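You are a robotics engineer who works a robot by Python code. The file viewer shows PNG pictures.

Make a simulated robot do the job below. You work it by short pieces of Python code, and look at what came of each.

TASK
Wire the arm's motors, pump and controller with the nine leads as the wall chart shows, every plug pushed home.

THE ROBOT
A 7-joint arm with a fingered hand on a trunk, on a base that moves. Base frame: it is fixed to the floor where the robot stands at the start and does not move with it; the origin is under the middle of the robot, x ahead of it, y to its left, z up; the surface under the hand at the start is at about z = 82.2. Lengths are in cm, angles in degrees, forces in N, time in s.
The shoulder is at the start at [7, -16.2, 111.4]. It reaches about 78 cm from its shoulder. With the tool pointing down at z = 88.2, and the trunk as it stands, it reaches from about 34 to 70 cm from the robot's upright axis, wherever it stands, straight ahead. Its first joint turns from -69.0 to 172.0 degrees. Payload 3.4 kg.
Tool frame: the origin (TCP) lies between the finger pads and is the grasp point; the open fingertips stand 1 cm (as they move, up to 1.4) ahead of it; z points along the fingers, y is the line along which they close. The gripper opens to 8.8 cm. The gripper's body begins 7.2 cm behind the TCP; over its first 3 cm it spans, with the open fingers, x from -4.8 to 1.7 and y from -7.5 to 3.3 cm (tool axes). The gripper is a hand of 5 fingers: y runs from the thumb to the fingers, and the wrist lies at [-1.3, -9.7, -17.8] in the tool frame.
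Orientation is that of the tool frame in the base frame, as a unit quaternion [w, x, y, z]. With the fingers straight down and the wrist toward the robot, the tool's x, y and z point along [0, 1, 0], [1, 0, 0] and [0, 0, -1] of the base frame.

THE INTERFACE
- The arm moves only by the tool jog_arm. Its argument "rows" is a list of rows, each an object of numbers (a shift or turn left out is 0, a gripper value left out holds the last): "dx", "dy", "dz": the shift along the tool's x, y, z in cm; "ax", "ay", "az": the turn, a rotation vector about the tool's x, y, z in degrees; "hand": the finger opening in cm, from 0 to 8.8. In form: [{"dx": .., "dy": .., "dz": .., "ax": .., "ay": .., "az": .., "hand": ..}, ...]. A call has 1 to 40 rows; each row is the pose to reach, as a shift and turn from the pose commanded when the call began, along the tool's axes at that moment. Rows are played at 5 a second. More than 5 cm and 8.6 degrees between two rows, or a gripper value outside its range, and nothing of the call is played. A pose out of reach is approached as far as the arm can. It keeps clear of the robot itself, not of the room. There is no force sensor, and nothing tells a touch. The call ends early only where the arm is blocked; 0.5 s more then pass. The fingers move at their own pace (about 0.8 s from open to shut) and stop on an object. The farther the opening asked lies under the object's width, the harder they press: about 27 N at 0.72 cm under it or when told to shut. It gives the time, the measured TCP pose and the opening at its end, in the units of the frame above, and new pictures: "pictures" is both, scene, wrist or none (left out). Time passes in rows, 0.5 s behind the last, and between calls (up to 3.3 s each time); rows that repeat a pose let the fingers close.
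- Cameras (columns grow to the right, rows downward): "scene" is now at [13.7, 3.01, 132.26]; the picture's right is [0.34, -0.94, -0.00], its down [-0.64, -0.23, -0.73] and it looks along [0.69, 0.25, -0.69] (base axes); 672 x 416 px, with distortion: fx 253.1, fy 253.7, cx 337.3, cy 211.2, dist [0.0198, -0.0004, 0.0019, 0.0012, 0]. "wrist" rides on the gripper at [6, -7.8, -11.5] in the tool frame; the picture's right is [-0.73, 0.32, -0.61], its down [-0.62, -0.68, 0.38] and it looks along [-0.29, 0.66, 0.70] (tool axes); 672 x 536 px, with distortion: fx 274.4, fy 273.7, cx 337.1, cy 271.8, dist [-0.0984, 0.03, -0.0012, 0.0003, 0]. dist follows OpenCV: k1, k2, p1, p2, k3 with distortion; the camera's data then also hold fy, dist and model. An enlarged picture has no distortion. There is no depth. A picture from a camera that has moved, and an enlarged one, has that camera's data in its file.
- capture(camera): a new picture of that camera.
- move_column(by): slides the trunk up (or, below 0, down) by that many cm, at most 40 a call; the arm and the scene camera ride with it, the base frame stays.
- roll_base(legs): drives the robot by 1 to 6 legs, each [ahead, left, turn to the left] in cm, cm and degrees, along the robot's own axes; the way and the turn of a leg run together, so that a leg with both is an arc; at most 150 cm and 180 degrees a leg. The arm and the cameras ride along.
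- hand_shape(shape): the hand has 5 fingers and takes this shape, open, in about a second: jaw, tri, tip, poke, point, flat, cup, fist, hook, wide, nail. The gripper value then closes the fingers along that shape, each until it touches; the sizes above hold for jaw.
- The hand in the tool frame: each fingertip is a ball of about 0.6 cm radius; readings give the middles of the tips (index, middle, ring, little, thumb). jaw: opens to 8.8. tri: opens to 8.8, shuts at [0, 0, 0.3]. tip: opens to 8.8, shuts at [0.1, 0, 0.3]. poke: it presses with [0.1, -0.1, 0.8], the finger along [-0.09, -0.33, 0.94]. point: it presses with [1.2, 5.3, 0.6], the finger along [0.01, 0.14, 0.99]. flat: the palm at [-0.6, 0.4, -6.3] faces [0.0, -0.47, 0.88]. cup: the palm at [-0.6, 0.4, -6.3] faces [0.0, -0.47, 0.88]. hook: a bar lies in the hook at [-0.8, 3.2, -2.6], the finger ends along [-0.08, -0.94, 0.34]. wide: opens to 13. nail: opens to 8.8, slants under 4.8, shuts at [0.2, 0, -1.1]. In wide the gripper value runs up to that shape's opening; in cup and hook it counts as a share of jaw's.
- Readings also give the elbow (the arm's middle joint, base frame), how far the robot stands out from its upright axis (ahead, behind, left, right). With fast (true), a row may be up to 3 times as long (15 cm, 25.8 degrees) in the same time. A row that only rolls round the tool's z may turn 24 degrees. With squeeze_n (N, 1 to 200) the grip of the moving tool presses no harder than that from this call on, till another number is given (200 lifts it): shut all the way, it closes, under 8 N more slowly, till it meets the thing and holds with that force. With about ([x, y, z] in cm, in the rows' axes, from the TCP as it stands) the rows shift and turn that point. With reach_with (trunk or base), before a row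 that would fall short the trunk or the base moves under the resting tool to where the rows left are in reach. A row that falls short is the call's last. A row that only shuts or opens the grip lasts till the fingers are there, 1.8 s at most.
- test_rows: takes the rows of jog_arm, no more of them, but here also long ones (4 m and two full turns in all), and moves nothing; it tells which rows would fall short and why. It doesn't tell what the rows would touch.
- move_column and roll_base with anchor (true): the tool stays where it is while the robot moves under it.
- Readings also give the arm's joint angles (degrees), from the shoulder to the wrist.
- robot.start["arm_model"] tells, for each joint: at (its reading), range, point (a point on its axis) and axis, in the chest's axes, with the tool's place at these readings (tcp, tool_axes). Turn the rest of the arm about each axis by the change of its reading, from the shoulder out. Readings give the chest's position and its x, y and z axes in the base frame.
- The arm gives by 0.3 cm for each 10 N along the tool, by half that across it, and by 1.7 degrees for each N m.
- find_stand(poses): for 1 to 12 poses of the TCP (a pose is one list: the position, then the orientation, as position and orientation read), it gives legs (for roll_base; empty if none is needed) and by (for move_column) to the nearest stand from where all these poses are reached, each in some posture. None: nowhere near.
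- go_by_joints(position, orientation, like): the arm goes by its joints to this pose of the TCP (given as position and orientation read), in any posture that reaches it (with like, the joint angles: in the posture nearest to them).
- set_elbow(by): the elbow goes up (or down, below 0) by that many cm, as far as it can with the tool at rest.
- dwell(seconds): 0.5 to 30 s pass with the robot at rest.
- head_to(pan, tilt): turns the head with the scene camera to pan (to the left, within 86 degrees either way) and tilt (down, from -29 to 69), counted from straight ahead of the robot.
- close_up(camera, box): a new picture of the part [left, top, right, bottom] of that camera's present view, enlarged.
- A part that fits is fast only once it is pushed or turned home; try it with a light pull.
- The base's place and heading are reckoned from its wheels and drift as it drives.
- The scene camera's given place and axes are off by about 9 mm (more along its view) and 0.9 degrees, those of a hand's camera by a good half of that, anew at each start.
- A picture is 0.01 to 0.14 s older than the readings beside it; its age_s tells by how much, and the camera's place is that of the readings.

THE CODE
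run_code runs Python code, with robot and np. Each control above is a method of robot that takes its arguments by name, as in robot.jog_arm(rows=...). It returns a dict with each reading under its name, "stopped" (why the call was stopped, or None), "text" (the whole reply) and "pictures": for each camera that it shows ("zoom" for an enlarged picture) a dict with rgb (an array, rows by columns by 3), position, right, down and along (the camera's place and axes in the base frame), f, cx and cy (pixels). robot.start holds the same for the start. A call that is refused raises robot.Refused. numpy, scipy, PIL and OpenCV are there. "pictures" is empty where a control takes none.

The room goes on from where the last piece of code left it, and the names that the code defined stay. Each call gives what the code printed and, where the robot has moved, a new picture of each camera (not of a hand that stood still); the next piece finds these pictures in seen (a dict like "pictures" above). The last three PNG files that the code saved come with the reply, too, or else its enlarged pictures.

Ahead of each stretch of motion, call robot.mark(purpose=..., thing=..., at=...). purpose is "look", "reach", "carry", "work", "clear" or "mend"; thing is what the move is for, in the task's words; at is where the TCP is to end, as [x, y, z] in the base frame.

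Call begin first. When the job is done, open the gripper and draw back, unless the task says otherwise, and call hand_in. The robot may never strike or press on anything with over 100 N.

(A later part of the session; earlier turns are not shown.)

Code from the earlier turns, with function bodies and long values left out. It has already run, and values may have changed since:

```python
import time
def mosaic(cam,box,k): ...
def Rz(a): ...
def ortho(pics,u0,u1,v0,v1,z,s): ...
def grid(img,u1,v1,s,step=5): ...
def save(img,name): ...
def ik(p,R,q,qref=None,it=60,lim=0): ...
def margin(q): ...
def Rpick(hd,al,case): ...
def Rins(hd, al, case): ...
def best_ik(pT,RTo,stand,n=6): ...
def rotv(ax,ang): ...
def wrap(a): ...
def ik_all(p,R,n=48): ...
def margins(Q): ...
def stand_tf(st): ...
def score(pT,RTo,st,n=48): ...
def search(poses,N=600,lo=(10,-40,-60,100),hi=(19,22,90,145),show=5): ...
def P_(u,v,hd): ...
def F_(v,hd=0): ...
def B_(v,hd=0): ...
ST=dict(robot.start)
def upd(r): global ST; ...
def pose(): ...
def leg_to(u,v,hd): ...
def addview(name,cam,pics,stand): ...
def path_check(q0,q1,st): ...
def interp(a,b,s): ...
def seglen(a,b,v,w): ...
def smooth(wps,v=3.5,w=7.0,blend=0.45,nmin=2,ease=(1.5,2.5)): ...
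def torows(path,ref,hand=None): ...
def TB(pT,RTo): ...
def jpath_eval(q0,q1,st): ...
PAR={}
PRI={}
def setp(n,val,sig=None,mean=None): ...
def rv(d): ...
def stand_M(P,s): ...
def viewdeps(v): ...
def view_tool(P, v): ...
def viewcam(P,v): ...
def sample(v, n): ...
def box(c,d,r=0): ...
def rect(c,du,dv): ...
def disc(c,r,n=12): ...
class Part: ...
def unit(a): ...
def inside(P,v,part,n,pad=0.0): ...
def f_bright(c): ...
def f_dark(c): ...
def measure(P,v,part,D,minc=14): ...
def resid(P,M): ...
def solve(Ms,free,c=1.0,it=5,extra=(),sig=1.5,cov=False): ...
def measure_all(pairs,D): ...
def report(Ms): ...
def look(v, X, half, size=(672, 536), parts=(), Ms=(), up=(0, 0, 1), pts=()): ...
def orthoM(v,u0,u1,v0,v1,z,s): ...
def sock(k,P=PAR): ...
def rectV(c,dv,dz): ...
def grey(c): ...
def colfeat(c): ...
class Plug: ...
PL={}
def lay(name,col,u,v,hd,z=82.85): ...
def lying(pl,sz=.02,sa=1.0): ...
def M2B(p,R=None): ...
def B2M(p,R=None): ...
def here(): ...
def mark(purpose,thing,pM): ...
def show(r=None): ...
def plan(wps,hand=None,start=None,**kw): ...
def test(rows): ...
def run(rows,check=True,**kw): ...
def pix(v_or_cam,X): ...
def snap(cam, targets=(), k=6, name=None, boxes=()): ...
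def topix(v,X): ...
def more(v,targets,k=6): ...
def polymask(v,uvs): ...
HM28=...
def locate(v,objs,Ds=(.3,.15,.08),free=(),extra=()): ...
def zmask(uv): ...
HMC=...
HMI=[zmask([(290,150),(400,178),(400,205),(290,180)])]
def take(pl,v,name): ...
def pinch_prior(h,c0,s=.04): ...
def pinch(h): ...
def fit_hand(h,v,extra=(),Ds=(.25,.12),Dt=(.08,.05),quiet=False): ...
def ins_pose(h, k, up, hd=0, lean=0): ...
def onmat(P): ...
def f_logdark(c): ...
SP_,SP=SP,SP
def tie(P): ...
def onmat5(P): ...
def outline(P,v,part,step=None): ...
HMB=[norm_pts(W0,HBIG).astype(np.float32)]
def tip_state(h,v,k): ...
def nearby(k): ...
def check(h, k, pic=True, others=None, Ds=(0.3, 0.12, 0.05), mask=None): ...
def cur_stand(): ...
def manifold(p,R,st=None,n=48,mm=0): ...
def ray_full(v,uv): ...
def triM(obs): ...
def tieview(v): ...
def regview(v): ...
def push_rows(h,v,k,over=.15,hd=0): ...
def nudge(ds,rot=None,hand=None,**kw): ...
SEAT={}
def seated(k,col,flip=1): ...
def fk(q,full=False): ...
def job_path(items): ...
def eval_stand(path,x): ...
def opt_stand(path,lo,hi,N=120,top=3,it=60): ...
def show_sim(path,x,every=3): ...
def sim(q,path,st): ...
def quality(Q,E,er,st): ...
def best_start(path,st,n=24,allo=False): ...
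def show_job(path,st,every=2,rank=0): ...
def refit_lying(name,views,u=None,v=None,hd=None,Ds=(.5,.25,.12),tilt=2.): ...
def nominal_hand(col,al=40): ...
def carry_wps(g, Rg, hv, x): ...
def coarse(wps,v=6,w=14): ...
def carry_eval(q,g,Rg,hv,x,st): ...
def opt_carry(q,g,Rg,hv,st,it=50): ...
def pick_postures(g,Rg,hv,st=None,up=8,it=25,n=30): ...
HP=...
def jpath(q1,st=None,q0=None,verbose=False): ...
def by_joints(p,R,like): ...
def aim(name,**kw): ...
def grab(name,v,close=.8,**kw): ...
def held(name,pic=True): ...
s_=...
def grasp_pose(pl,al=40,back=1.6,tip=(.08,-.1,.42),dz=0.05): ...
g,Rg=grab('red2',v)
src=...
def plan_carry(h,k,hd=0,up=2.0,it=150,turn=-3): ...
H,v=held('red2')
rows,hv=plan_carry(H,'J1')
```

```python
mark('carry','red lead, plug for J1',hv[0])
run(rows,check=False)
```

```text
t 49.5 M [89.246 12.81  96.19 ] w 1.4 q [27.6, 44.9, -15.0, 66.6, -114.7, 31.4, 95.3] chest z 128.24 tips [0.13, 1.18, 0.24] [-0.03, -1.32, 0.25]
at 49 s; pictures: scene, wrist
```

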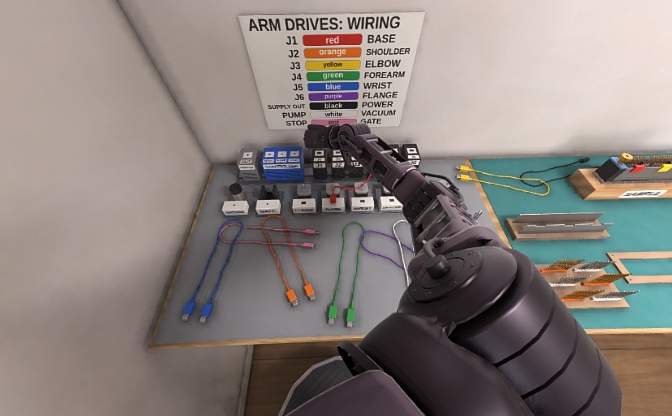

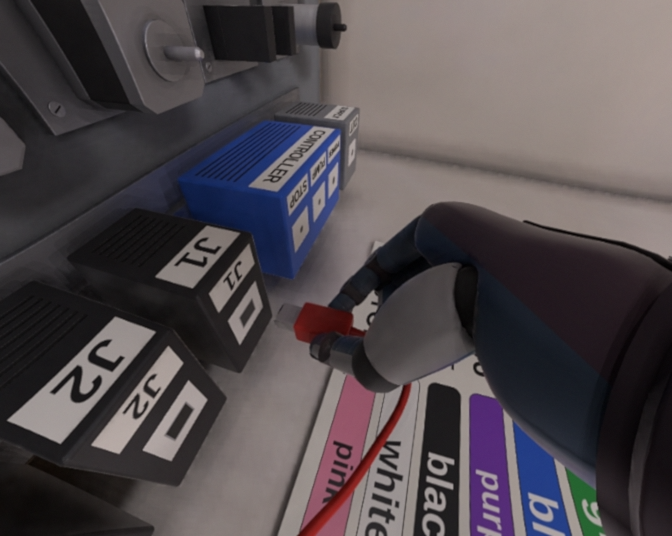

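```python
v=check(H,'J1')
```

```text
in hand: pinch [ 0.098 -0.17   0.51 ] tip [ 2.239 -0.205  2.39 ] axis [ 0.751 -0.012  0.66 ] alpha 41.3 wide [-0.008 -1.    -0.009] sd [0.007 0.014 0.022 0.78  0.314 0.555]
w20_ n 86 med 0.17 in 0.98 vn [0. 0. 0. 0. 0. 0.]
w20_ n 393 med 0.32 in 0.97 vn [-0.053 -0.03  -0.016 -0.054  0.061 -0.005]
tip - J1 [-0.067  0.424  1.741] lean (tip towards u,v) deg [2.6 1. ] twist -0.3
at 49 s; pictures: a.png
```

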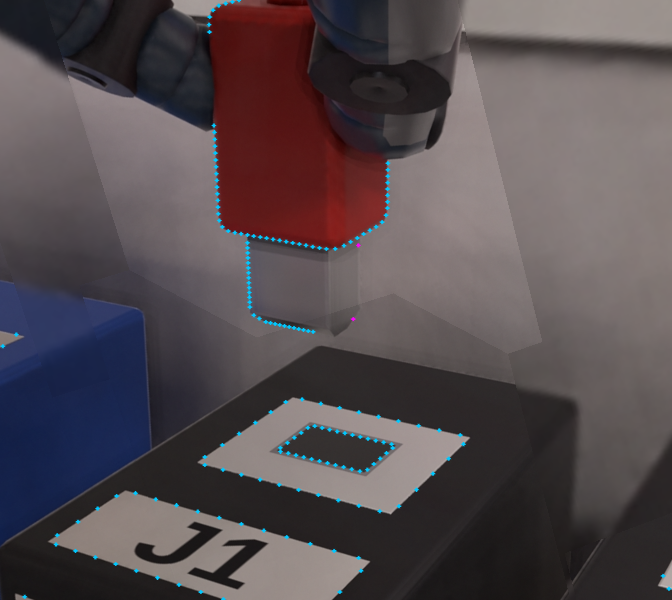

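```python
src=r'''
def approach(h,v,k,hd=0,up=.4):
    tg=ins_pose(h,k,up,hd);return run(plan([tg],start=view_tool(PAR,v),v=1.2))
def push(h,v,k,hd=0,over=.55,roll=3.5):
    s=view_tool(PAR,v);l=PAR[h.dn][3];ax=Rz(np.radians(hd))@np.array([1.,0,0]);p=[]
    for z in (.15,-.2,-.55,-.9,-l,-l-over*.6,-l-over):
        a,R=ins_pose(h,k,z,hd);f=np.clip((-z-.4)/(l-.4+.2),0,1);p.append((a,rv(ax*roll*f)@R))
    return run(torows(p,s))
def pull(hd=0,up=.8,roll=3.5):
    ax=Rz(np.radians(hd))@np.array([1.,0,0]);return nudge([[0,0,up*.4],[0,0,up*.8],[0,0,up]],rot=-ax*roll)
def release(hd=0,back=.35,w=3.0,out=((-3.5,0,2.2),(-8,0,6)),v=2.5):
    t,R=here();t1=t-[0,0,back];Z=Rz(np.radians(hd))
    path=[(t1,R),(t1,R)]+smooth([(t1,R)]+[(t1+Z@np.array(o,float),R) for o in out],v=v)
    return run(torows(path,(t,R),[None,w]+[None]*(len(path)-2)))
'''
exec(src);open('hand.py','a').write(src)
mark('carry','red lead, plug for J1',ins_pose(H,'J1',.4)[0])
approach(H,v,'J1')
```

```text
t 50.5 M [89.585 12.342 94.89 ] w 1.4 q [29.5, 44.4, -15.9, 62.4, -111.8, 33.2, 92.0] chest z 128.24 tips [0.13, 1.18, 0.24] [-0.03, -1.32, 0.25]
at 50 s; pictures: scene, wrist
```

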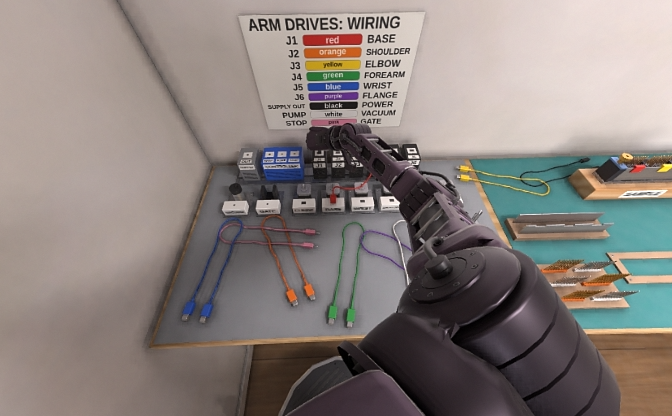

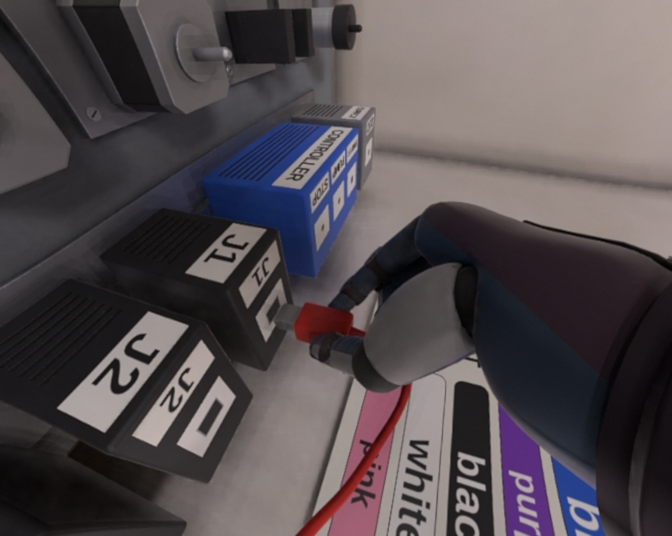

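```python
v=check(H,'J1')
```

```text
in hand: pinch [ 0.095 -0.162  0.52 ] tip [ 2.27  -0.236  2.361] axis [ 0.763 -0.026  0.646] alpha 40.2 wide [-0.008 -0.999 -0.031] sd [0.007 0.013 0.021 0.861 0.323 0.641]
w21_ n 98 med 0.25 in 0.94 vn [0. 0. 0. 0. 0. 0.]
w21_ n 370 med 0.35 in 0.98 vn [-0.03   0.001 -0.024 -0.045  0.025  0.018]
tip - J1 [ 0.011 -0.174  0.405] lean (tip towards u,v) deg [-1. -1.] twist -1.2
at 50 s; pictures: a.png
```

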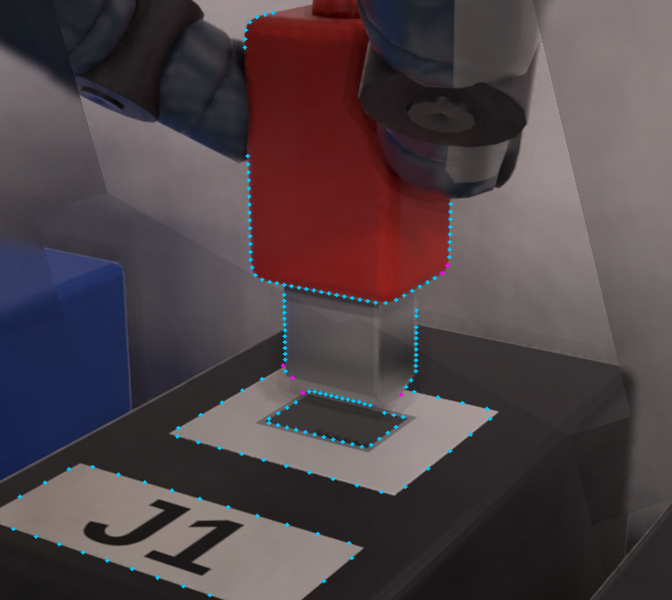

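```python
mark('work','red lead, plug into J1',ins_pose(H,'J1',-1.25)[0])
push(H,v,'J1')
```

```text
t 52.2 M [89.342 12.332 93.28 ] w 1.47 q [28.3, 41.3, -12.1, 56.3, -97.5, 30.0, 74.2] chest z 128.21 tips [0.01, 1.13, 0.42] [-0.17, -1.23, 0.11]
at 52 s; pictures: scene, wrist
```

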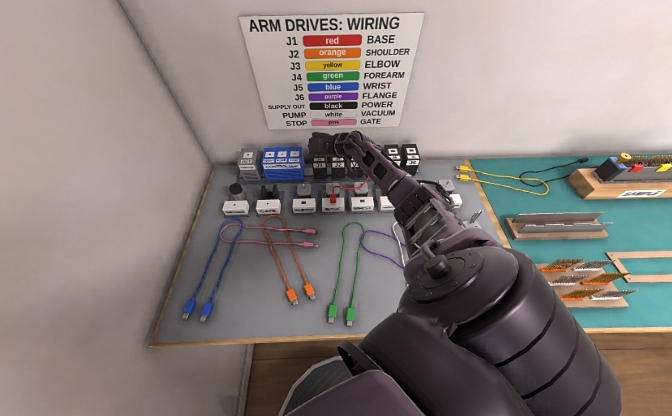

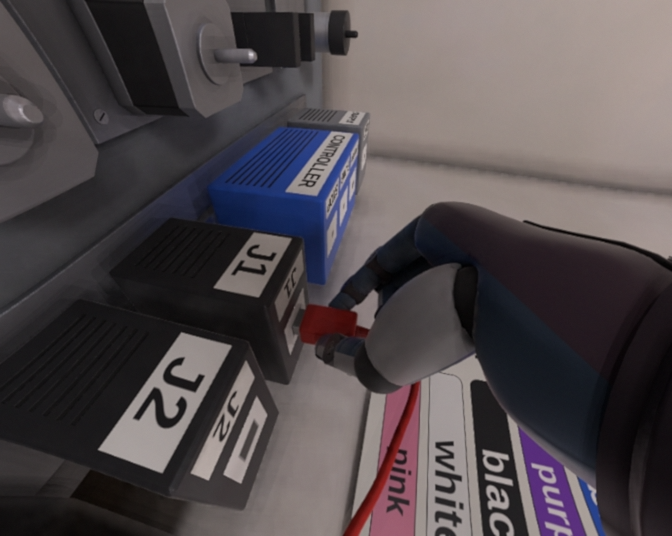

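```python
s_=open('check.py').read().replace("def check(h,k,pic=True,others=None,Ds=(.3,.12,.05),mask=None):","def check(h,k,pic=True,others=None,Ds=(.3,.12,.05),mask=None,tip=True):").replace("Dt=(.08,.04))","Dt=(.08,.04) if tip else (),Ds=(.25,.12) if tip else (.35,.2,.1,.05))").replace("tip=tip_state(h,v,k)","tip=tip_state(h,v,k);v['tip']=tip").replace("SEAT={}","SEAT=globals().get('SEAT',{})")
open('check.py','w').write(s_);exec(s_)
v=check(H,'J1',tip=False)
```

```text
in hand: pinch [-0.118 -0.061  0.409] tip [ 2.061 -0.39   2.216] axis [ 0.765 -0.115  0.634] alpha 39.7 wide [-0.096 -0.993 -0.065] sd [0.012 0.017 0.025 0.968 0.542 0.753]
w22_ n 54 med 0.17 in 1.00 vn [0. 0. 0. 0. 0. 0.]
w22_ n 297 med 0.30 in 0.97 vn [-0.026 -0.008  0.071 -0.047  0.092  0.041]
tip - J1 [ 0.021  0.005 -0.88 ] lean (tip towards u,v) deg [ 0.1 -1.2] twist 1.7
at 52 s; pictures: a.png
```

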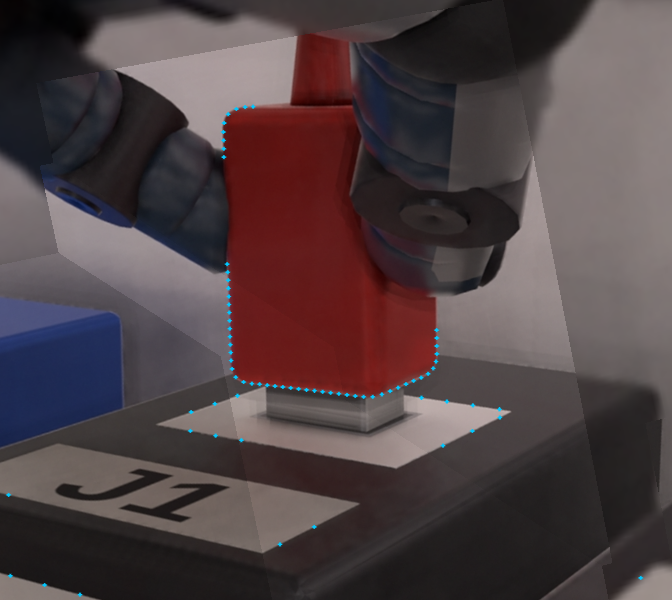

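```python
nudge([[0,0,-.2],[0,0,-.4],[0,0,-.6]],rot=[1.5,0,0])
```

```text
t 53.1 M [89.421 12.423 92.91 ] w 1.47 q [28.0, 40.3, -10.3, 54.5, -93.7, 30.1, 69.2] chest z 128.21 tips [0.01, 1.13, 0.42] [-0.17, -1.23, 0.11]
at 53 s; pictures: scene, wrist
```

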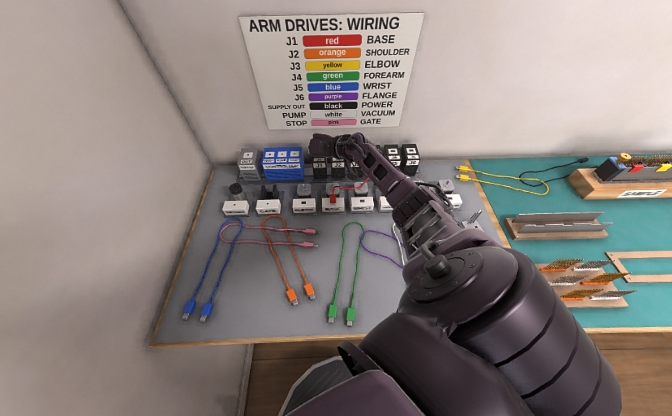

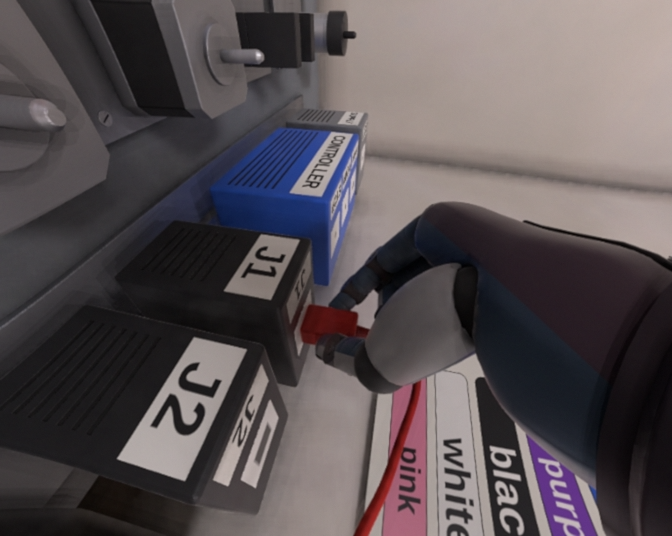

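```python
v=check(H,'J1',tip=False)
```

```text
in hand: pinch [-0.156 -0.058  0.387] tip [ 2.03  -0.398  2.183] axis [ 0.767 -0.119  0.63 ] alpha 39.4 wide [-0.103 -0.993 -0.063] sd [0.012 0.017 0.026 0.977 0.539 0.77 ]
w23_ n 53 med 0.28 in 1.00 vn [0. 0. 0. 0. 0. 0.]
w23_ n 276 med 0.30 in 0.97 vn [-0.045 -0.051  0.007 -0.119  0.065 -0.01 ]
tip - J1 [ 0.008  0.015 -1.281] lean (tip towards u,v) deg [ 0. -0.] twist 2.1
at 53 s; pictures: a.png
```

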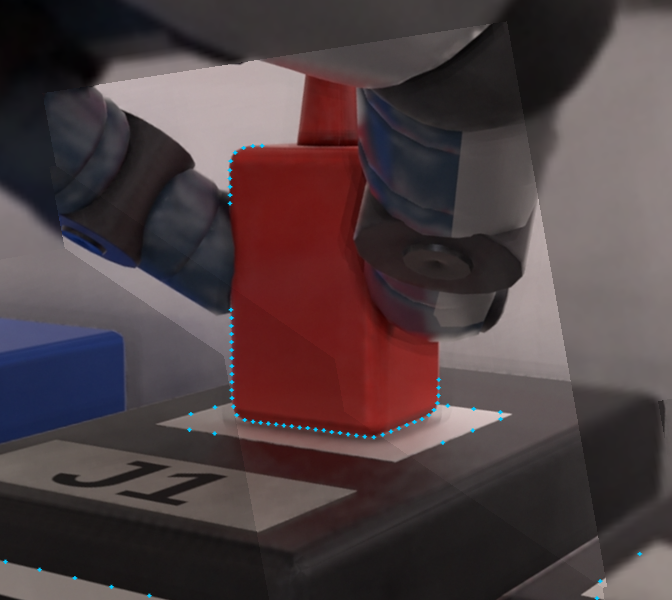

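```python
mark('work','red lead, light pull at J1',here()[0]+[0,0,.4])
pull(up=1.38,roll=5.5)
```

```text
t 54.3 M [89.499 12.368 93.22 ] w 1.47 q [29.4, 43.1, -15.9, 58.5, -104.7, 31.0, 82.1] chest z 128.31 tips [0.07, 1.09, 0.17] [0.28, -1.45, 0.07]
at 54 s; pictures: scene, wrist
```

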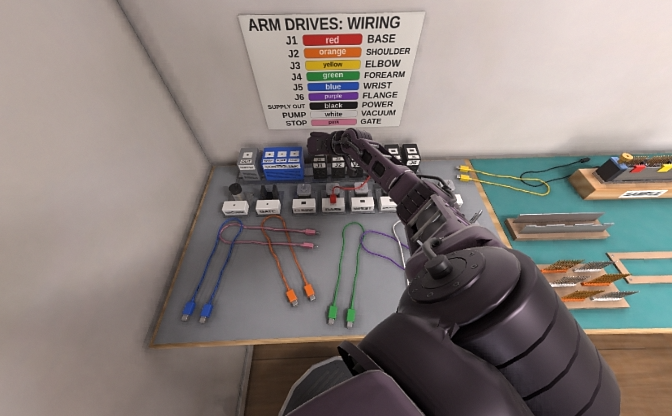

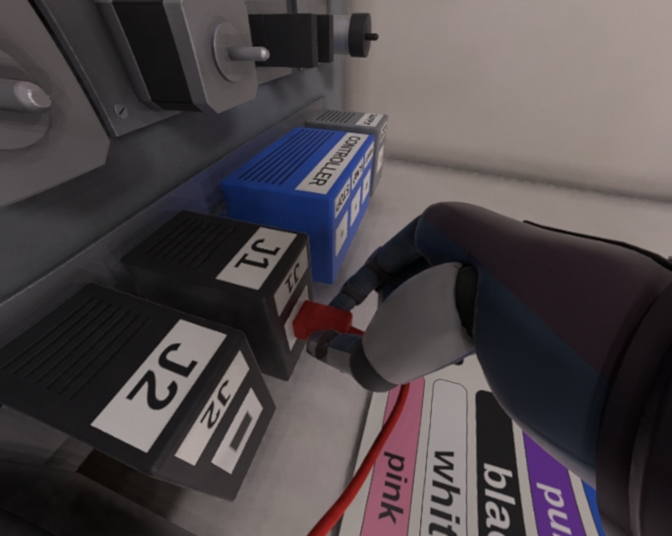

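```python
v=check(H,'J1',tip=False)
```

```text
in hand: pinch [ 0.205 -0.135  0.512] tip [ 2.39  -0.128  2.342] axis [0.767 0.003 0.642] alpha 39.9 wide [ 0.024 -0.999 -0.025] sd [0.011 0.015 0.023 0.961 0.632 0.617]
w24_ n 55 med 0.36 in 1.00 vn [0. 0. 0. 0. 0. 0.]
w24_ n 296 med 0.34 in 0.97 vn [-0.019 -0.024  0.031 -0.086  0.022  0.014]
tip - J1 [ 0.003  0.021 -1.265] lean (tip towards u,v) deg [-0.3  1.1] twist -0.5
at 54 s; pictures: a.png
```

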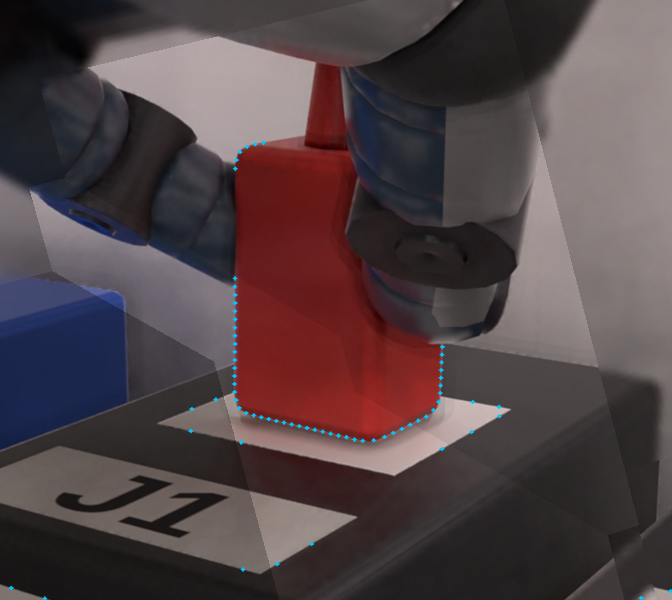

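```python
mark('clear','red lead, plug in J1',here()[0]+[-10,0,8])
release(out=((-3.5,0,2.4),(-10,0,8)))
```

```text
t 57.8 M [ 79.509  12.561 100.93 ] w 3.04 q [7.8, 51.9, -4.5, 102.0, -133.9, 42.1, 126.1] chest z 128.43 tips [0.01, 2.1, 0.36] [0.09, -2.17, 0.18]
at 58 s; pictures: scene, wrist
```

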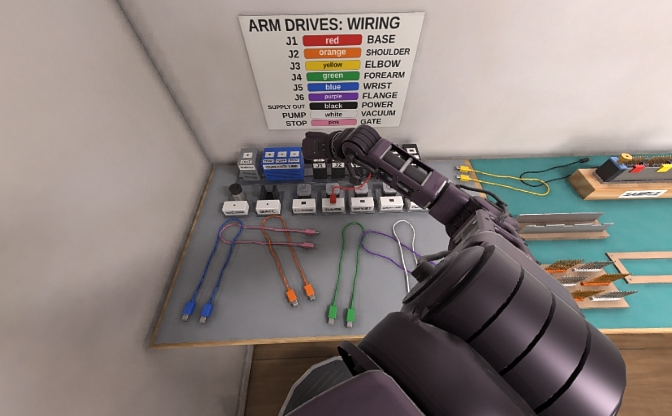

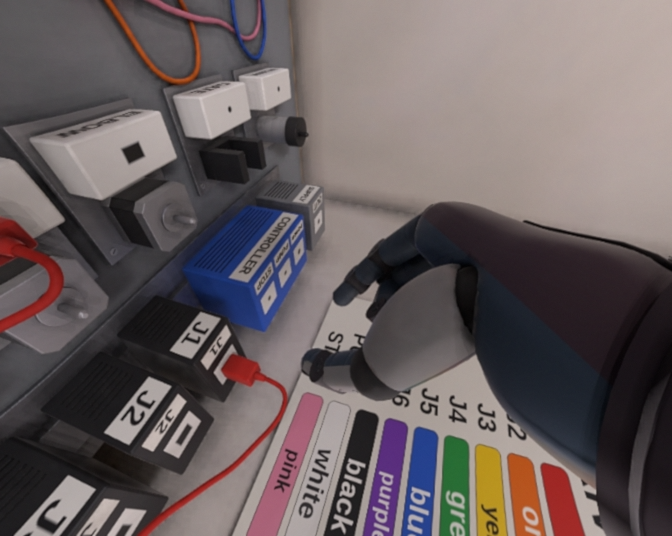

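```python
src=r'''
ALLSP=sum(SP.values(),[])
def survey(u0=36,u1=96,v0=-35,v1=50,k=4,z=83.2,s=13,name='top.png'):
    v=snap('scene');c=topix(v,[[u,w,83] for u in (u0,u1+5) for w in (v0,v1)])
    b=[max(0,c[:,0].min()),max(0,c[:,1].min()-15),min(672,c[:,0].max()),min(416,c[:,1].max())]
    v['pics']+=mosaic('scene',b,k);v['hide']=[p.body for p in SEAT.values()]
    v['Ms']=locate(v,ALLSP,(.6,.25,.1));v['hide']=[]
    save(grid(orthoM(v,u0,u1,v0,v1,z,s),u1,v1,s),name);return v
'''
exec(src);open('check.py','a').write(src)
seated('J1','red')
sv=survey()
```

```text
s25_ n 890 med 0.07 in 0.95 vn [ 0.004 -0.006 -0.021  0.011  0.006  0.01 ]
at 58 s; pictures: top.png
```

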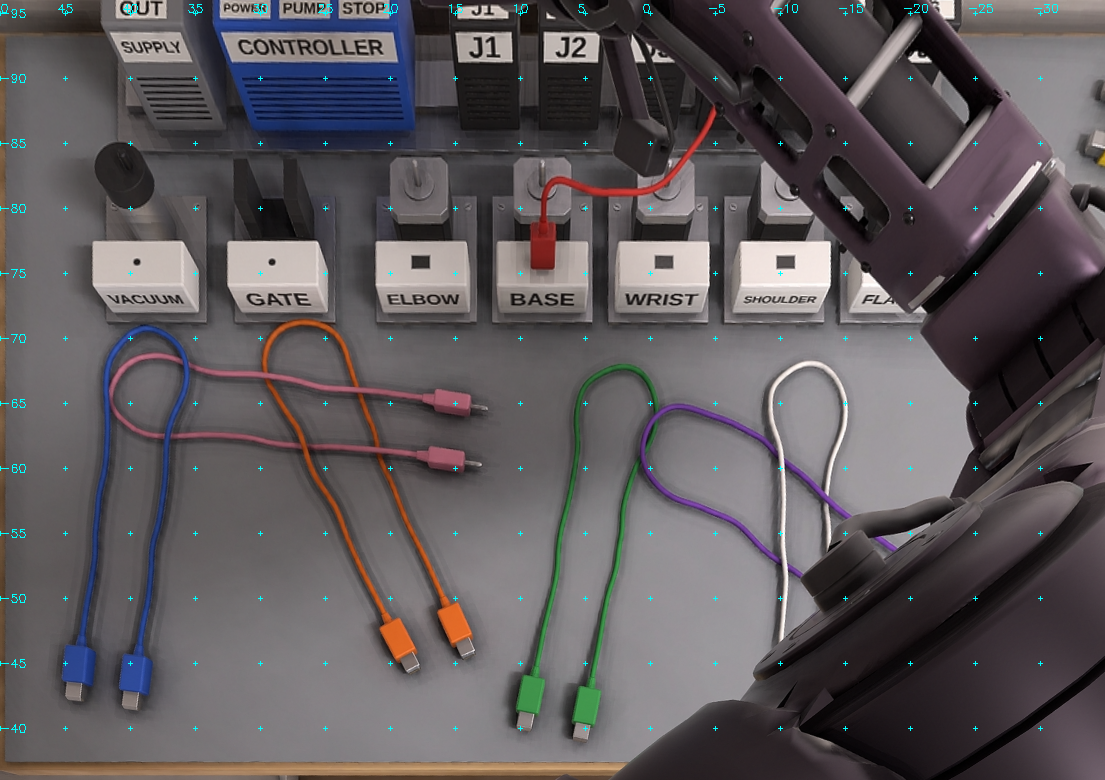

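```python
Mr=refit_lying('blue2',[sv],Ds=(.2,.1));Mr=refit_lying('blue1',[sv],Ds=(.2,.1))
g,Rg=grasp_pose(PL['blue2']);hv=ins_pose(nominal_hand('blue'),'WRIST',2.0)
res=pick_postures(g,Rg,hv,n=48,it=80)
for r in res: print(round(r[0]),round(r[1]),r[2].round(),r[3].round(1),r[4][-3].round(),jpath(r[2]))
manifold(g,Rg,n=24,mm=10);print();manifold(*ins_pose(nominal_hand('blue'),'WRIST',-1),n=24,mm=10)
```

```text
blue2 at [42.812 39.881 82.899] heading 173.0 pitch 0.1 roll -0.2 n 87 med 0.13 in 1.00
blue1 at [43.518 44.255 82.9  ] heading 174.3 pitch 0.2 roll -0.1 n 87 med 0.11 in 1.00
8 12 [  84.   19. -136.   82.   31.   17.  101.] [  5.    0.4  -2.    1.3   0.2 -24.1   2.5   2.5] [  67.   75. -135.   92.  -69.  -42.   97.] zmin 90 umax 80 vmax 45 dev 8 dq 165
3 12 [  77.   24. -121.   82.  -15.   16.  138.] [ 8.4  0.7 10.   0.   0.8 25.   0.   2. ] [  66.   75. -134.   92.  -69.  -41.   97.] zmin 90 umax 80 vmax 44 dev 5 dq 119
-3 4 [  81.   22. -129.   82.    9.   16.  119.] [  5.    0.4 -10.    0.    0.2 -25.    5.    2. ] [  72.   73. -142.   92.  -68.  -44.   98.] zmin 90 umax 80 vmax 44 dev 6 dq 143
-36 -30 [  72.   27. -113.   82.  -36.   18.  154.] [  6.7   0.6   8.8   1.2   0.2 -18.4   0.6   2.1] [  84.   65. -164.   92.  -63.  -54.  104.] zmin 90 umax 80 vmax 43 dev 5 dq 109
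-53 -52 [  67.   28. -105.   82.  -52.   22.  166.] [ 5.8  0.6  5.7  0.6  0.4 -2.7  2.9  3. ] [  87.   48. -185.   92.  -52.  -70.  116.] zmin 90 umax 80 vmax 43 dev 5 dq 101
[  71.   14. -135.   63. -151.  -24.  -81.] [ 55.  12. 116.] 12
[  58.   21. -104.   63.  146.  -25.  -40.] [ 54.   8. 112.] 18
[ 50.  22. -89.  63. 123. -31. -27.] [ 53.   6. 109.] 41
[ 42.  20. -73.  63. 105. -39. -21.] [ 51.   5. 107.] 42
[ 35.  17. -57.  63.  92. -47. -19.] [ 48.   5. 105.] 34
[ 30.  13. -43.  63.  80. -56. -20.] [ 46.   5. 103.] 25
[ 25.   7. -29.  63.  69. -64. -23.] [ 43.   6. 102.] 17
[  71.   14. -135.   63.   29.   24.   99.] [ 55.  12. 116.] 12
[  65.   18. -120.   63.   -3.   22.  120.] [ 55.  10. 114.] 27
[  58.   21. -104.   63.  -34.   25.  140.] [ 54.   8. 112.] 32
[ 50.  22. -89.  63. -57.  31. 153.] [ 53.   6. 109.] 19
[ 42.  20. -73.  63. -75.  39. 159.] [ 51.   5. 107.] 13
[ 35.  17. -57.  63. -88.  47. 161.] [ 48.   5. 105.] 11
[  30.   13.  -43.   63. -100.   56.  160.] [ 46.   5. 103.] 12
[  25.    7.  -29.   63. -111.   64.  157.] [ 43.   6. 102.] 15

[ -16.   25.   29.   94.   68.  -40. -112.] [ 35. -16. 101.] 41
[ -10.   16.   38.   94.   64.  -51. -119.] [ 34. -11.  99.] 30
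[  -3.    9.   48.   94.   58.  -61. -126.] [34. -7. 98.] 20
[  68.   77. -134.   94.  -69.  -39.   95.] [ 54. -20. 123.] 13
[ 18.  80. -74.  94. -72. -28.  88.] [ 51. -23. 121.] 50
[-16.  73. -30.  94. -73. -17.  79.] [ 48. -24. 118.] 50
[-25.  63. -10.  94. -59.  -6.  55.] [ 45. -25. 114.] 41
[-26.  53.   2.  94.  62.  -7. -76.] [ 41. -24. 111.] 40
[-24.  43.  12.  94.  73. -18. -96.] [ 38. -23. 107.] 42
[ -21.   34.   21.   94.   72.  -29. -105.] [ 36. -20. 104.] 45
[ -16.   25.   29.   94. -112.   40.   68.] [ 35. -16. 101.] 41
[ -10.   16.   38.   94. -116.   51.   61.] [ 34. -11.  99.] 30
[  -3.    9.   48.   94. -122.   61.   54.] [34. -7. 98.] 20
[  68.   77. -134.   94.  111.   39.  -85.] [ 54. -20. 123.] 13
[ 18.  80. -74.  94. 108.  28. -92.] [ 51. -23. 121.] 50
[ -16.   73.  -30.   94.  107.   17. -101.] [ 48. -24. 118.] 50
[ -25.   63.  -10.   94.  121.    6. -125.] [ 45. -25. 114.] 41
[ -26.   53.    2.   94. -118.    7.  104.] [ 41. -24. 111.] 40
[ -24.   43.   12.   94. -107.   18.   84.] [ 38. -23. 107.] 42
[ -21.   34.   21.   94. -108.   29.   75.] [ 36. -20. 104.] 45
at 58 s; pictures: none, as the robot has not moved
```

```python
src=r'''
def height(X):
    u,v=X[...,0],X[...,1];h=np.where(u>35,83.7,0.)
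    h=np.where((u>70.5)&(u<76.5)&(v>-32)&(v<43),85.7,h);h=np.where((u>=76.5)&(u<82.5)&(v>-32)&(v<43),90,h);h=np.where((u>85)&(v>-21)&(v<39),91.3,h)
    for k in SEAT:
        s=sock(k);h=np.where(np.hypot(u-s[0],v-s[1])<2.2,s[2]+4.5,h)
    h=np.where((v<-28.5)&(v>-40)&(u>39)&(u<72),89.5,h);h=np.where((v<-41)&(u>38)&(u<72),91,h);h=np.where((v<-69)&(u>72)&(u<85),95,h)
    return np.where((u>95)|(v>51.5),200,h)
def clearance(poses,tip=None):
    P=HP if tip is None else np.vstack([HP,tip]);X=np.array([P@R.T+p for p,R in poses]);return (X[...,2]-height(X)).min(1)
def jposes(q0,q1,st,n=31):
    Rs,o=stand_tf(st);out=[]
    for s in np.linspace(0,1,n): p,R=fk(q0+(q1-q0)*s);out.append((Rs@p+o,Rs@R))
    return out
def jdev(ps):
    T=np.array([p for p,R in ps]);return np.linalg.norm(np.cross(T-T[0],unit(T[-1]-T[0])),axis=1).max(),np.linalg.norm(np.diff(T,axis=0),axis=1).sum(),min(T[0,2],T[-1,2])-T[:,2].min()
def joint_carry(q0,hv,st=None,n=48,tip=(2.3,-.2,2.3),down=5):
    st=st or cur_stand();Rs,o=stand_tf(st);Q,E=ik_all(Rs.T@(hv[0]-o),Rs.T@hv[1],n);res=[];R=hv[1];ins=hv[0]-[0,0,down]
    if len(Q)==0: return res
    for i in np.where(margins(Q)>8)[0]:
        Qs,Es,er=sim(Q[i],[hv,(ins,R),(ins,rv(5*np.cross(R[:,1],[0,0,1]))@R),(ins-R[:,2]*10,R)],st);m=quality(Qs,Es,er,st)
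        m=min(m.min(),np.abs(Qs[:3,1]-90).min()+10,np.abs(Qs[:3,5]).min()+5)
        ps=jposes(q0,Q[i],st);c=clearance(ps,tip).min();dev,L,sink=jdev(ps);dq=np.abs(Q[i]-q0)
        res.append((min(m,25)-dq.sum()/40-max(0,dev-6)-5*max(0,1.5-c)-5*max(0,sink-1),m,Q[i],'clear %.1f dev %.0f len %.0f sink %.1f dq %d'%(c,dev,L,sink,dq.max())))
    res.sort(key=lambda t:-t[0]);return res
def joint_plans(g,Rg,hv,st=None,lift=8,n=36,top=4,q_now=None):
    st=st or cur_stand();Rs,o=stand_tf(st);Q,E=ik_all(Rs.T@(g+[0,0,lift]-o),Rs.T@Rg,n);res=[];q_now=np.array(ST['joint angles'] if q_now is None else q_now)
    if len(Q)==0: return res
    for i in np.where((margins(Q)>8)&(E[:,2]+st[3]>102))[0]:
        Qd,Ed,er=sim(Q[i],[(g+[0,0,lift/2],Rg),(g,Rg)],st);m=quality(Qd,Ed,er,st).min();r=joint_carry(Q[i],hv,st,n)
        if r: res.append((r[0][0]+min(m,20)-20-np.abs(Q[i]-q_now).sum()/60,m,Q[i],r[0]))
    res.sort(key=lambda t:-t[0])
    for s,m,q,r in res[:top]: print(round(s),'pick',round(m),q.round(),jpath(q,st,q_now),'| then',round(r[1]),r[2].round(),r[3])
    return res
def hover(g,Rg,k=.42): return g+Rg@np.array([6,-7.8,-11.5])*k+[0,0,.6]
'''
exec(src);open('plan.py','a').write(src)
hv=ins_pose(nominal_hand('blue'),'WRIST',3.5)
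t=time.time();res=joint_plans(g,Rg,hv);print(time.time()-t,hover(g,Rg)-g)
```

```text
-6 pick 32 [  64.   29. -100.   82.  120.  -25.   -9.] zmin 90 umax 80 vmax 46 dev 15 dq 254 | then 17 [-24.  37.  24. 103.  65. -33. -92.] clear 1.2 dev 7 len 57 sink 1.1 dq 123
-7 pick 20 [  71.   27. -111.   82.  -42.   19.  159.] zmin 90 umax 80 vmax 43 dev 5 dq 106 | then 17 [ -24.   37.   24.  103. -115.   33.   88.] clear 0.1 dev 7 len 62 sink 0.7 dq 134
-8 pick 29 [  77.   24. -121.   82.  -15.   16.  138.] zmin 90 umax 80 vmax 44 dev 5 dq 119 | then 17 [ -24.   37.   24.  103. -115.   33.   88.] clear 0.2 dev 7 len 69 sink 0.4 dq 145
-13 pick 24 [  71.   27. -111.   82.  138.  -19.  -21.] zmin 90 umax 80 vmax 47 dev 15 dq 272 | then 17 [-24.  37.  24. 103.  65. -33. -92.] clear 0.1 dev 7 len 62 sink 0.7 dq 134
4.360255718231201 [ 0.765 -3.395  5.92 ]
at 58 s; pictures: none, as the robot has not moved
```

```python
def to_hover(g,Rg,like,what,k=.42):
    p=hover(g,Rg,k);st=cur_stand();Rs,o=stand_tf(st);Q,E=ik_all(Rs.T@(p-o),Rs.T@Rg,144);i=np.abs(Q-like).sum(1).argmin()
    ps=jposes(np.array(ST['joint angles']),Q[i],st);c=clearance(ps);print(Q[i].round(),'clear',c.min().round(1),'dev,len,sink',np.round(jdev(ps),1))
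    assert c.min()>1.5
    mark('reach',what,p);return by_joints(p,Rg,Q[i])
to_hover(g,Rg,np.array([77,24,-121,82,-15,16,138]),'blue lead, first plug')
```

```text
[  74.   29. -121.   83.  -13.   16.  131.] clear 4.6 dev,len,sink [ 5.9 51.8  0. ]
t 61.2 M [45.482 36.569 89.13 ] w 3.04 q [73.2, 29.5, -120.5, 83.5, -14.4, 16.4, 132.3] chest z 128.5 tips [0.01, 2.1, 0.36] [0.06, -2.16, 0.24]
at 61 s; pictures: scene, wrist
```

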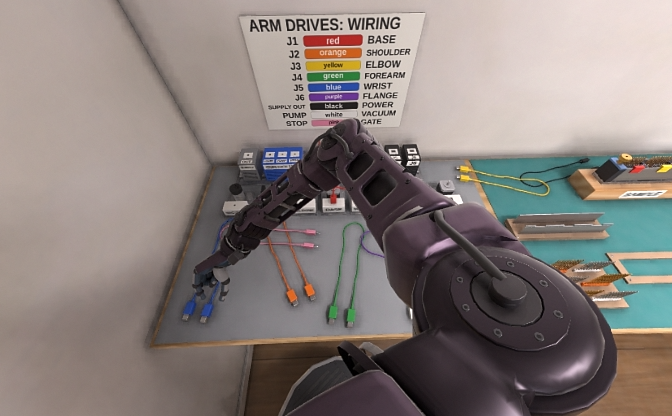

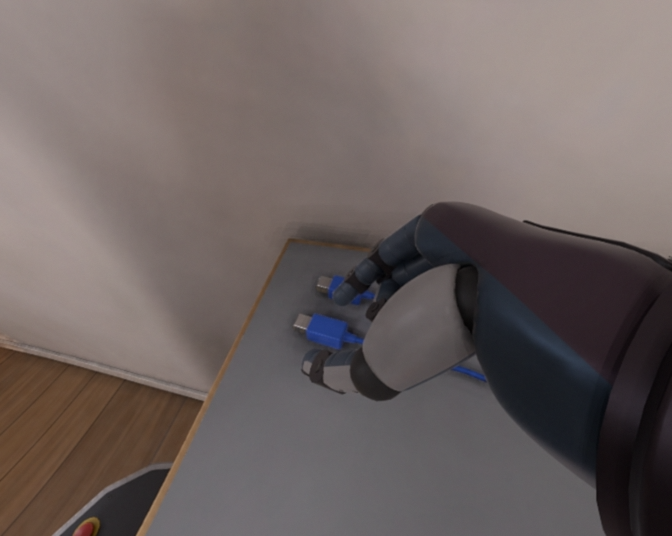

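```python
v=aim('blue2',Ds=(.3,.15,.08))
sv=snap('scene',[sock('J2')+[-2,0,2],sock('J5'),sock('WRIST'),[55,-20,83]],k=6)
locate(sv,ALLSP,(.5,.2,.1))
save(look(sv,sock('J3')+[-5,0,0],17,(1100,700)),'b.png')
```

```text
blue2 at [42.732 39.945 82.912] heading 172.9 pitch -0.2 roll 0.2 n 64 med 0.10 in 1.00
s27_ n 645 med 0.16 in 0.88 vn [ 0.018  0.038 -0.016 -0.028  0.007  0.005]
at 61 s; pictures: a.png, b.png
```

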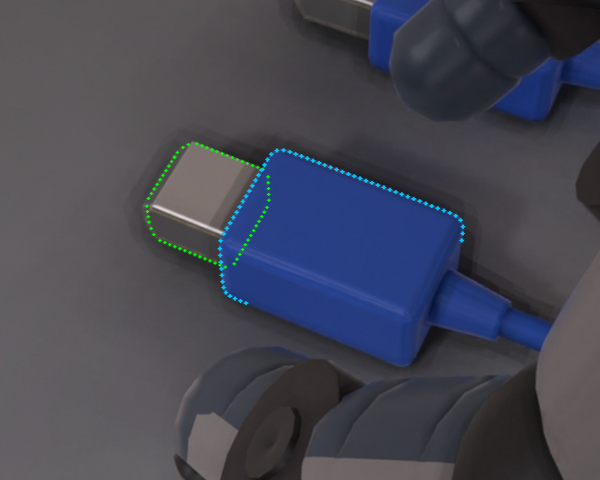

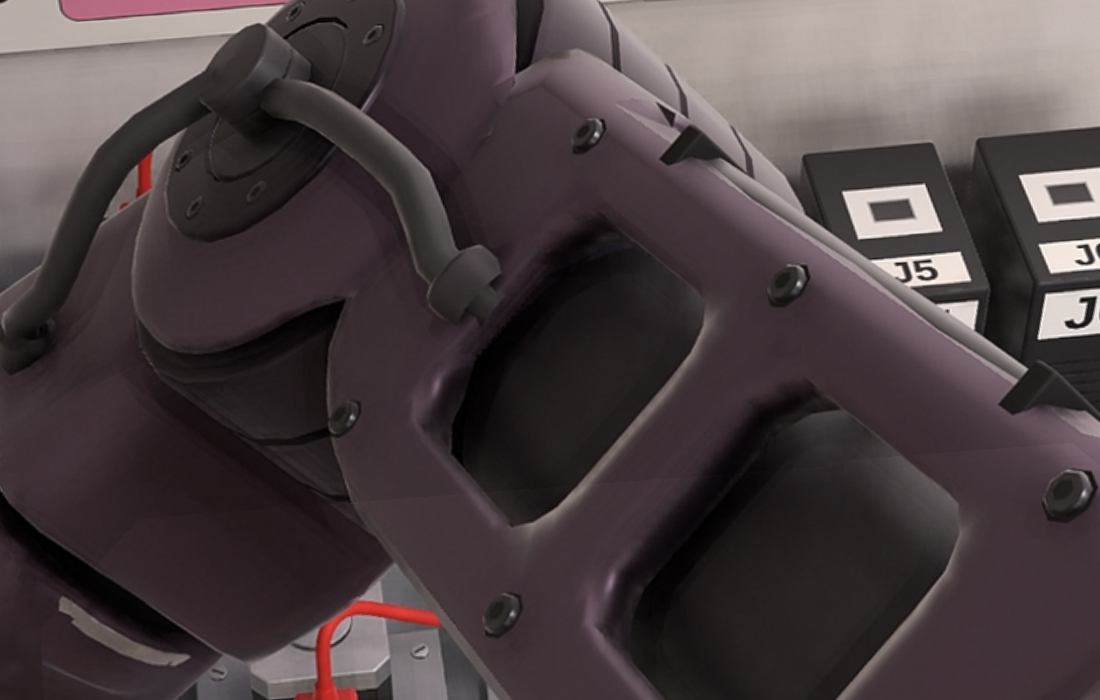

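```python
mark('reach','blue lead, first plug',grasp_pose(PL['blue2'])[0])
g,Rg=grab('blue2',v);print(g)
```

```text
t 64.7 M [44.717 39.61  83.18 ] w 1.23 q [62.7, 19.7, -115.2, 64.3, -13.6, 22.0, 127.1] chest z 128.5 tips [0.05, 1.07, 0.25] [-0.02, -1.29, 0.26]
[44.661 39.806 83.237]
at 65 s; pictures: scene, wrist
```

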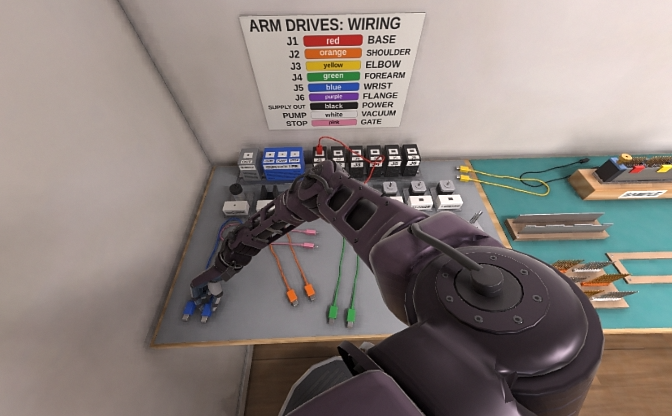

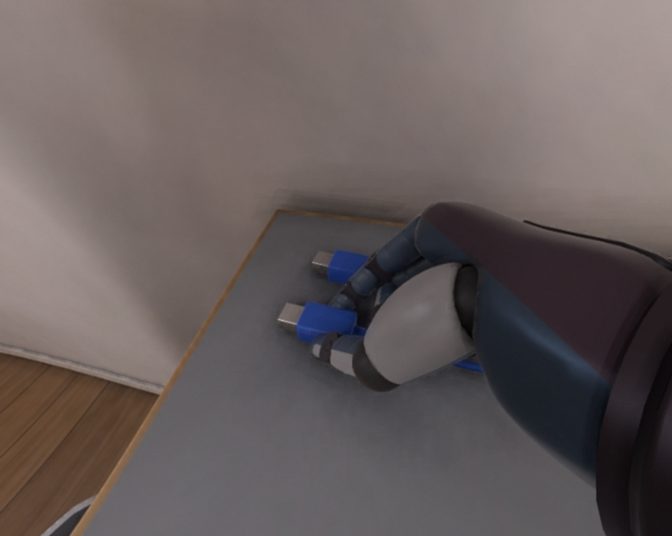

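```python
H,v=held('blue2')
def plan_joint(h,k,hd=0,lift=(2,-3,11),up=4.0,rot=None):
    t,R=here();st=cur_stand();a=(t+np.array(lift,float),R if rot is None else rot@R);wps=[(t+[0,0,4],R),a]
    Q,E,er=sim(ST['joint angles'],coarse([(t,R)]+wps),st);hv=ins_pose(h,k,up,hd)
    res=joint_carry(Q[-1],hv,st,72,down=up+2.4);print('after lift',Q[-1].round(),round(quality(Q,E,er,st).min()))
    for r in res[:4]: print(round(r[0]),round(r[1]),r[2].round(),r[3])
    return plan(wps,v=3.2),hv,res
rows,hv,res=plan_joint(H,'WRIST')
```

```text
in hand: pinch [ 0.05  -0.142  0.324] tip [ 2.21  -0.266  2.179] axis [ 0.758 -0.043  0.651] alpha 40.7 wide [-0.031 -0.999 -0.031] sd [0.011 0.015 0.024 0.889 0.572 0.647]
w28_ n 55 med 0.11 in 1.00 vn [0. 0. 0. 0. 0. 0.]
after lift [  82.   32. -124.   90.  -13.   16.  137.] 23
2 15 [ -24.   39.   25.  102. -110.   36.   88.] clear 1.4 dev 8 len 67 sink 0.5 dq 149
1 12 [  72.   88. -126.  102.  108.   25.  -85.] clear 1.7 dev 5 len 47 sink 0.1 dq 221
-6 9 [ -26.   42.   23.  102. -109.   32.   91.] clear 1.0 dev 7 len 65 sink 1.0 dq 147
-9 15 [ -33.   55.   14.  102. -111.   16.  104.] clear 1.8 dev 6 len 56 sink 3.7 dq 138
at 65 s; pictures: a.png
```

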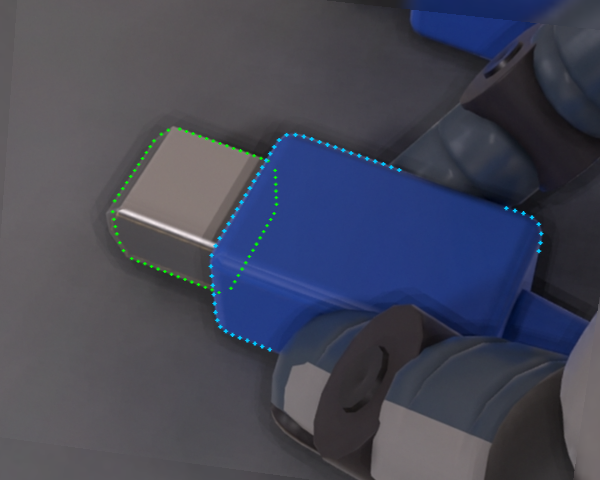

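```python
sv=snap('scene',[sock('J2')+[-2,0,2],sock('J5')],k=6)
locate(sv,ALLSP,(.5,.2,.1))
save(look(sv,sock('J3')+[-2,0,0],17,(1100,600)),'b.png')
q0=np.array([82,32,-124,90,-13,16,137.])
ps=jposes(q0,res[0][2],cur_stand(),13)
for (p,R),c in zip(ps,clearance(ps,(2.3,-.2,2.3))): print(p.round(1),(R@H.local()[1][:,0]).round(2),R[:,1].round(2),round(c,1))
```

```text
s29_ n 1059 med 0.12 in 0.91 vn [-0.009  0.002 -0.034 -0.029 -0.006  0.043]
[46.7 36.4 94. ] [-1.    0.09 -0.  ] [ 0.14  0.99 -0.  ] 9.6
[43.1 38.3 95.3] [-1.   -0.02  0.01] [0.03 0.99 0.17] 10.9
[41.2 39.8 96.9] [-1.   -0.07 -0.02] [-0.03  0.94  0.33] 12.2
[41.1 40.8 98.5] [-0.99 -0.07 -0.08] [-0.06  0.87  0.48] 13.3
[42.5 41.2 99.5] [-0.99 -0.02 -0.16] [-0.07  0.8   0.6 ] 14.0
[45.3 40.8 99.9] [-0.96  0.08 -0.26] [-0.08  0.73  0.68] 14.2
[49.1 39.3 99.6] [-0.91  0.19 -0.37] [-0.1   0.69  0.72] 13.7
[53.7 36.5 98.4] [-0.82  0.31 -0.49] [-0.12  0.68  0.72] 12.6
[58.6 32.1 96.7] [-0.68  0.39 -0.62] [-0.14  0.72  0.68] 10.9
[63.5 26.1 94.8] [-0.52  0.41 -0.75] [-0.15  0.79  0.59] 8.5
[67.8 18.5 93.1] [-0.33  0.36 -0.87] [-0.13  0.88  0.46] 6.5
[71.3  9.5 92.2] [-0.15  0.21 -0.96] [-0.08  0.96  0.27] 3.4
[73.8 -0.6 92.7] [ 0. -0. -1.] [-0.    1.    0.04] 3.8
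at 65 s; pictures: b.png
```

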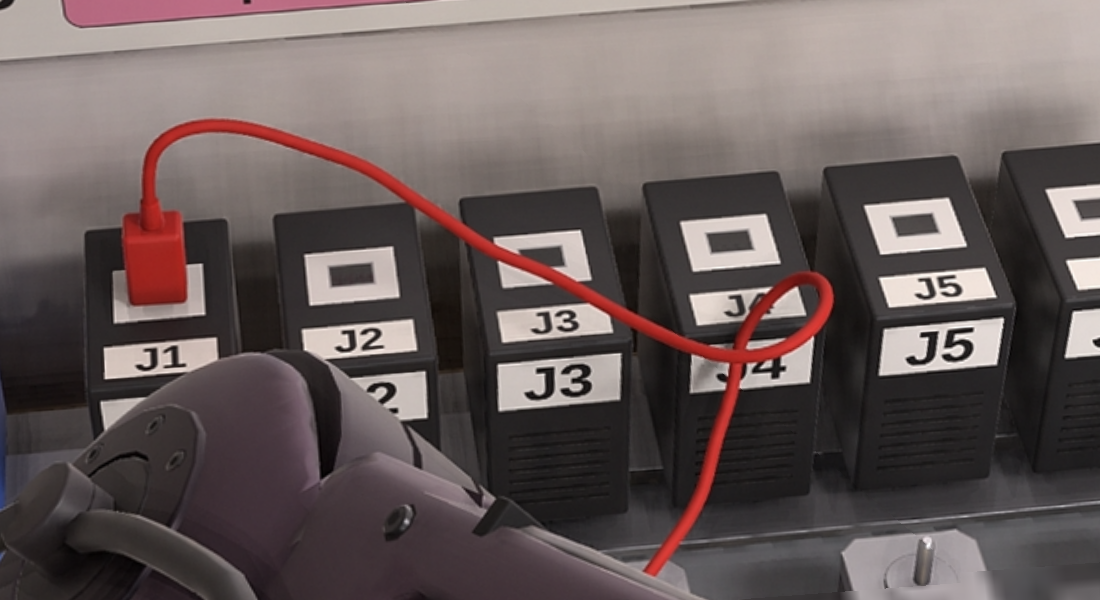

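```python
rows,hv,res=plan_joint(H,'WRIST',up=5.5)
def do_joint(rows,hv,res,what):
    mark('carry',what,hv[0]);run(rows);by_joints(hv[0],hv[1],res[0][2])
assert res[0][2][4]<0
do_joint(rows,hv,res,'blue lead, plug for WRIST')
```

```text
after lift [  82.   32. -124.   90.  -13.   16.  137.] 23
2 15 [ -24.   39.   27.  104. -111.   38.   91.] clear 2.7 dev 8 len 68 sink 0.6 dq 151
-3 9 [ -26.   42.   25.  104. -111.   34.   93.] clear 2.3 dev 7 len 65 sink 1.1 dq 149
-6 12 [ -22.   36.   29.  104. -112.   42.   88.] clear 0.7 dev 9 len 71 sink 0.2 dq 153
-8 9 [ -20.   32.   32.  104. -113.   46.   86.] clear 1.1 dev 10 len 73 sink 0.0 dq 155
t 67.3 M [46.632 36.745 94.2  ] w 1.22 q [83.0, 31.1, -124.9, 89.8, -11.9, 16.0, 136.0] chest z 128.5 tips [0.12, 1.07, 0.32] [0.06, -1.4, 0.24]
Traceback (most recent call last):
  File "code92", line 5, in <module>
    do_joint(rows,hv,res,'blue lead, plug for WRIST')
    ~~~~~~~~^^^^^^^^^^^^^^^^^^^^^^^^^^^^^^^^^^^^^^^^^
  File "code92", line 3, in do_joint
    mark('carry',what,hv[0]);run(rows);by_joints(hv[0],hv[1],res[0][2])
                                       ~~~~~~~~~^^^^^^^^^^^^^^^^^^^^^^^
Refused: it found no way there; nothing moved
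at 67 s; pictures: scene, wrist
```

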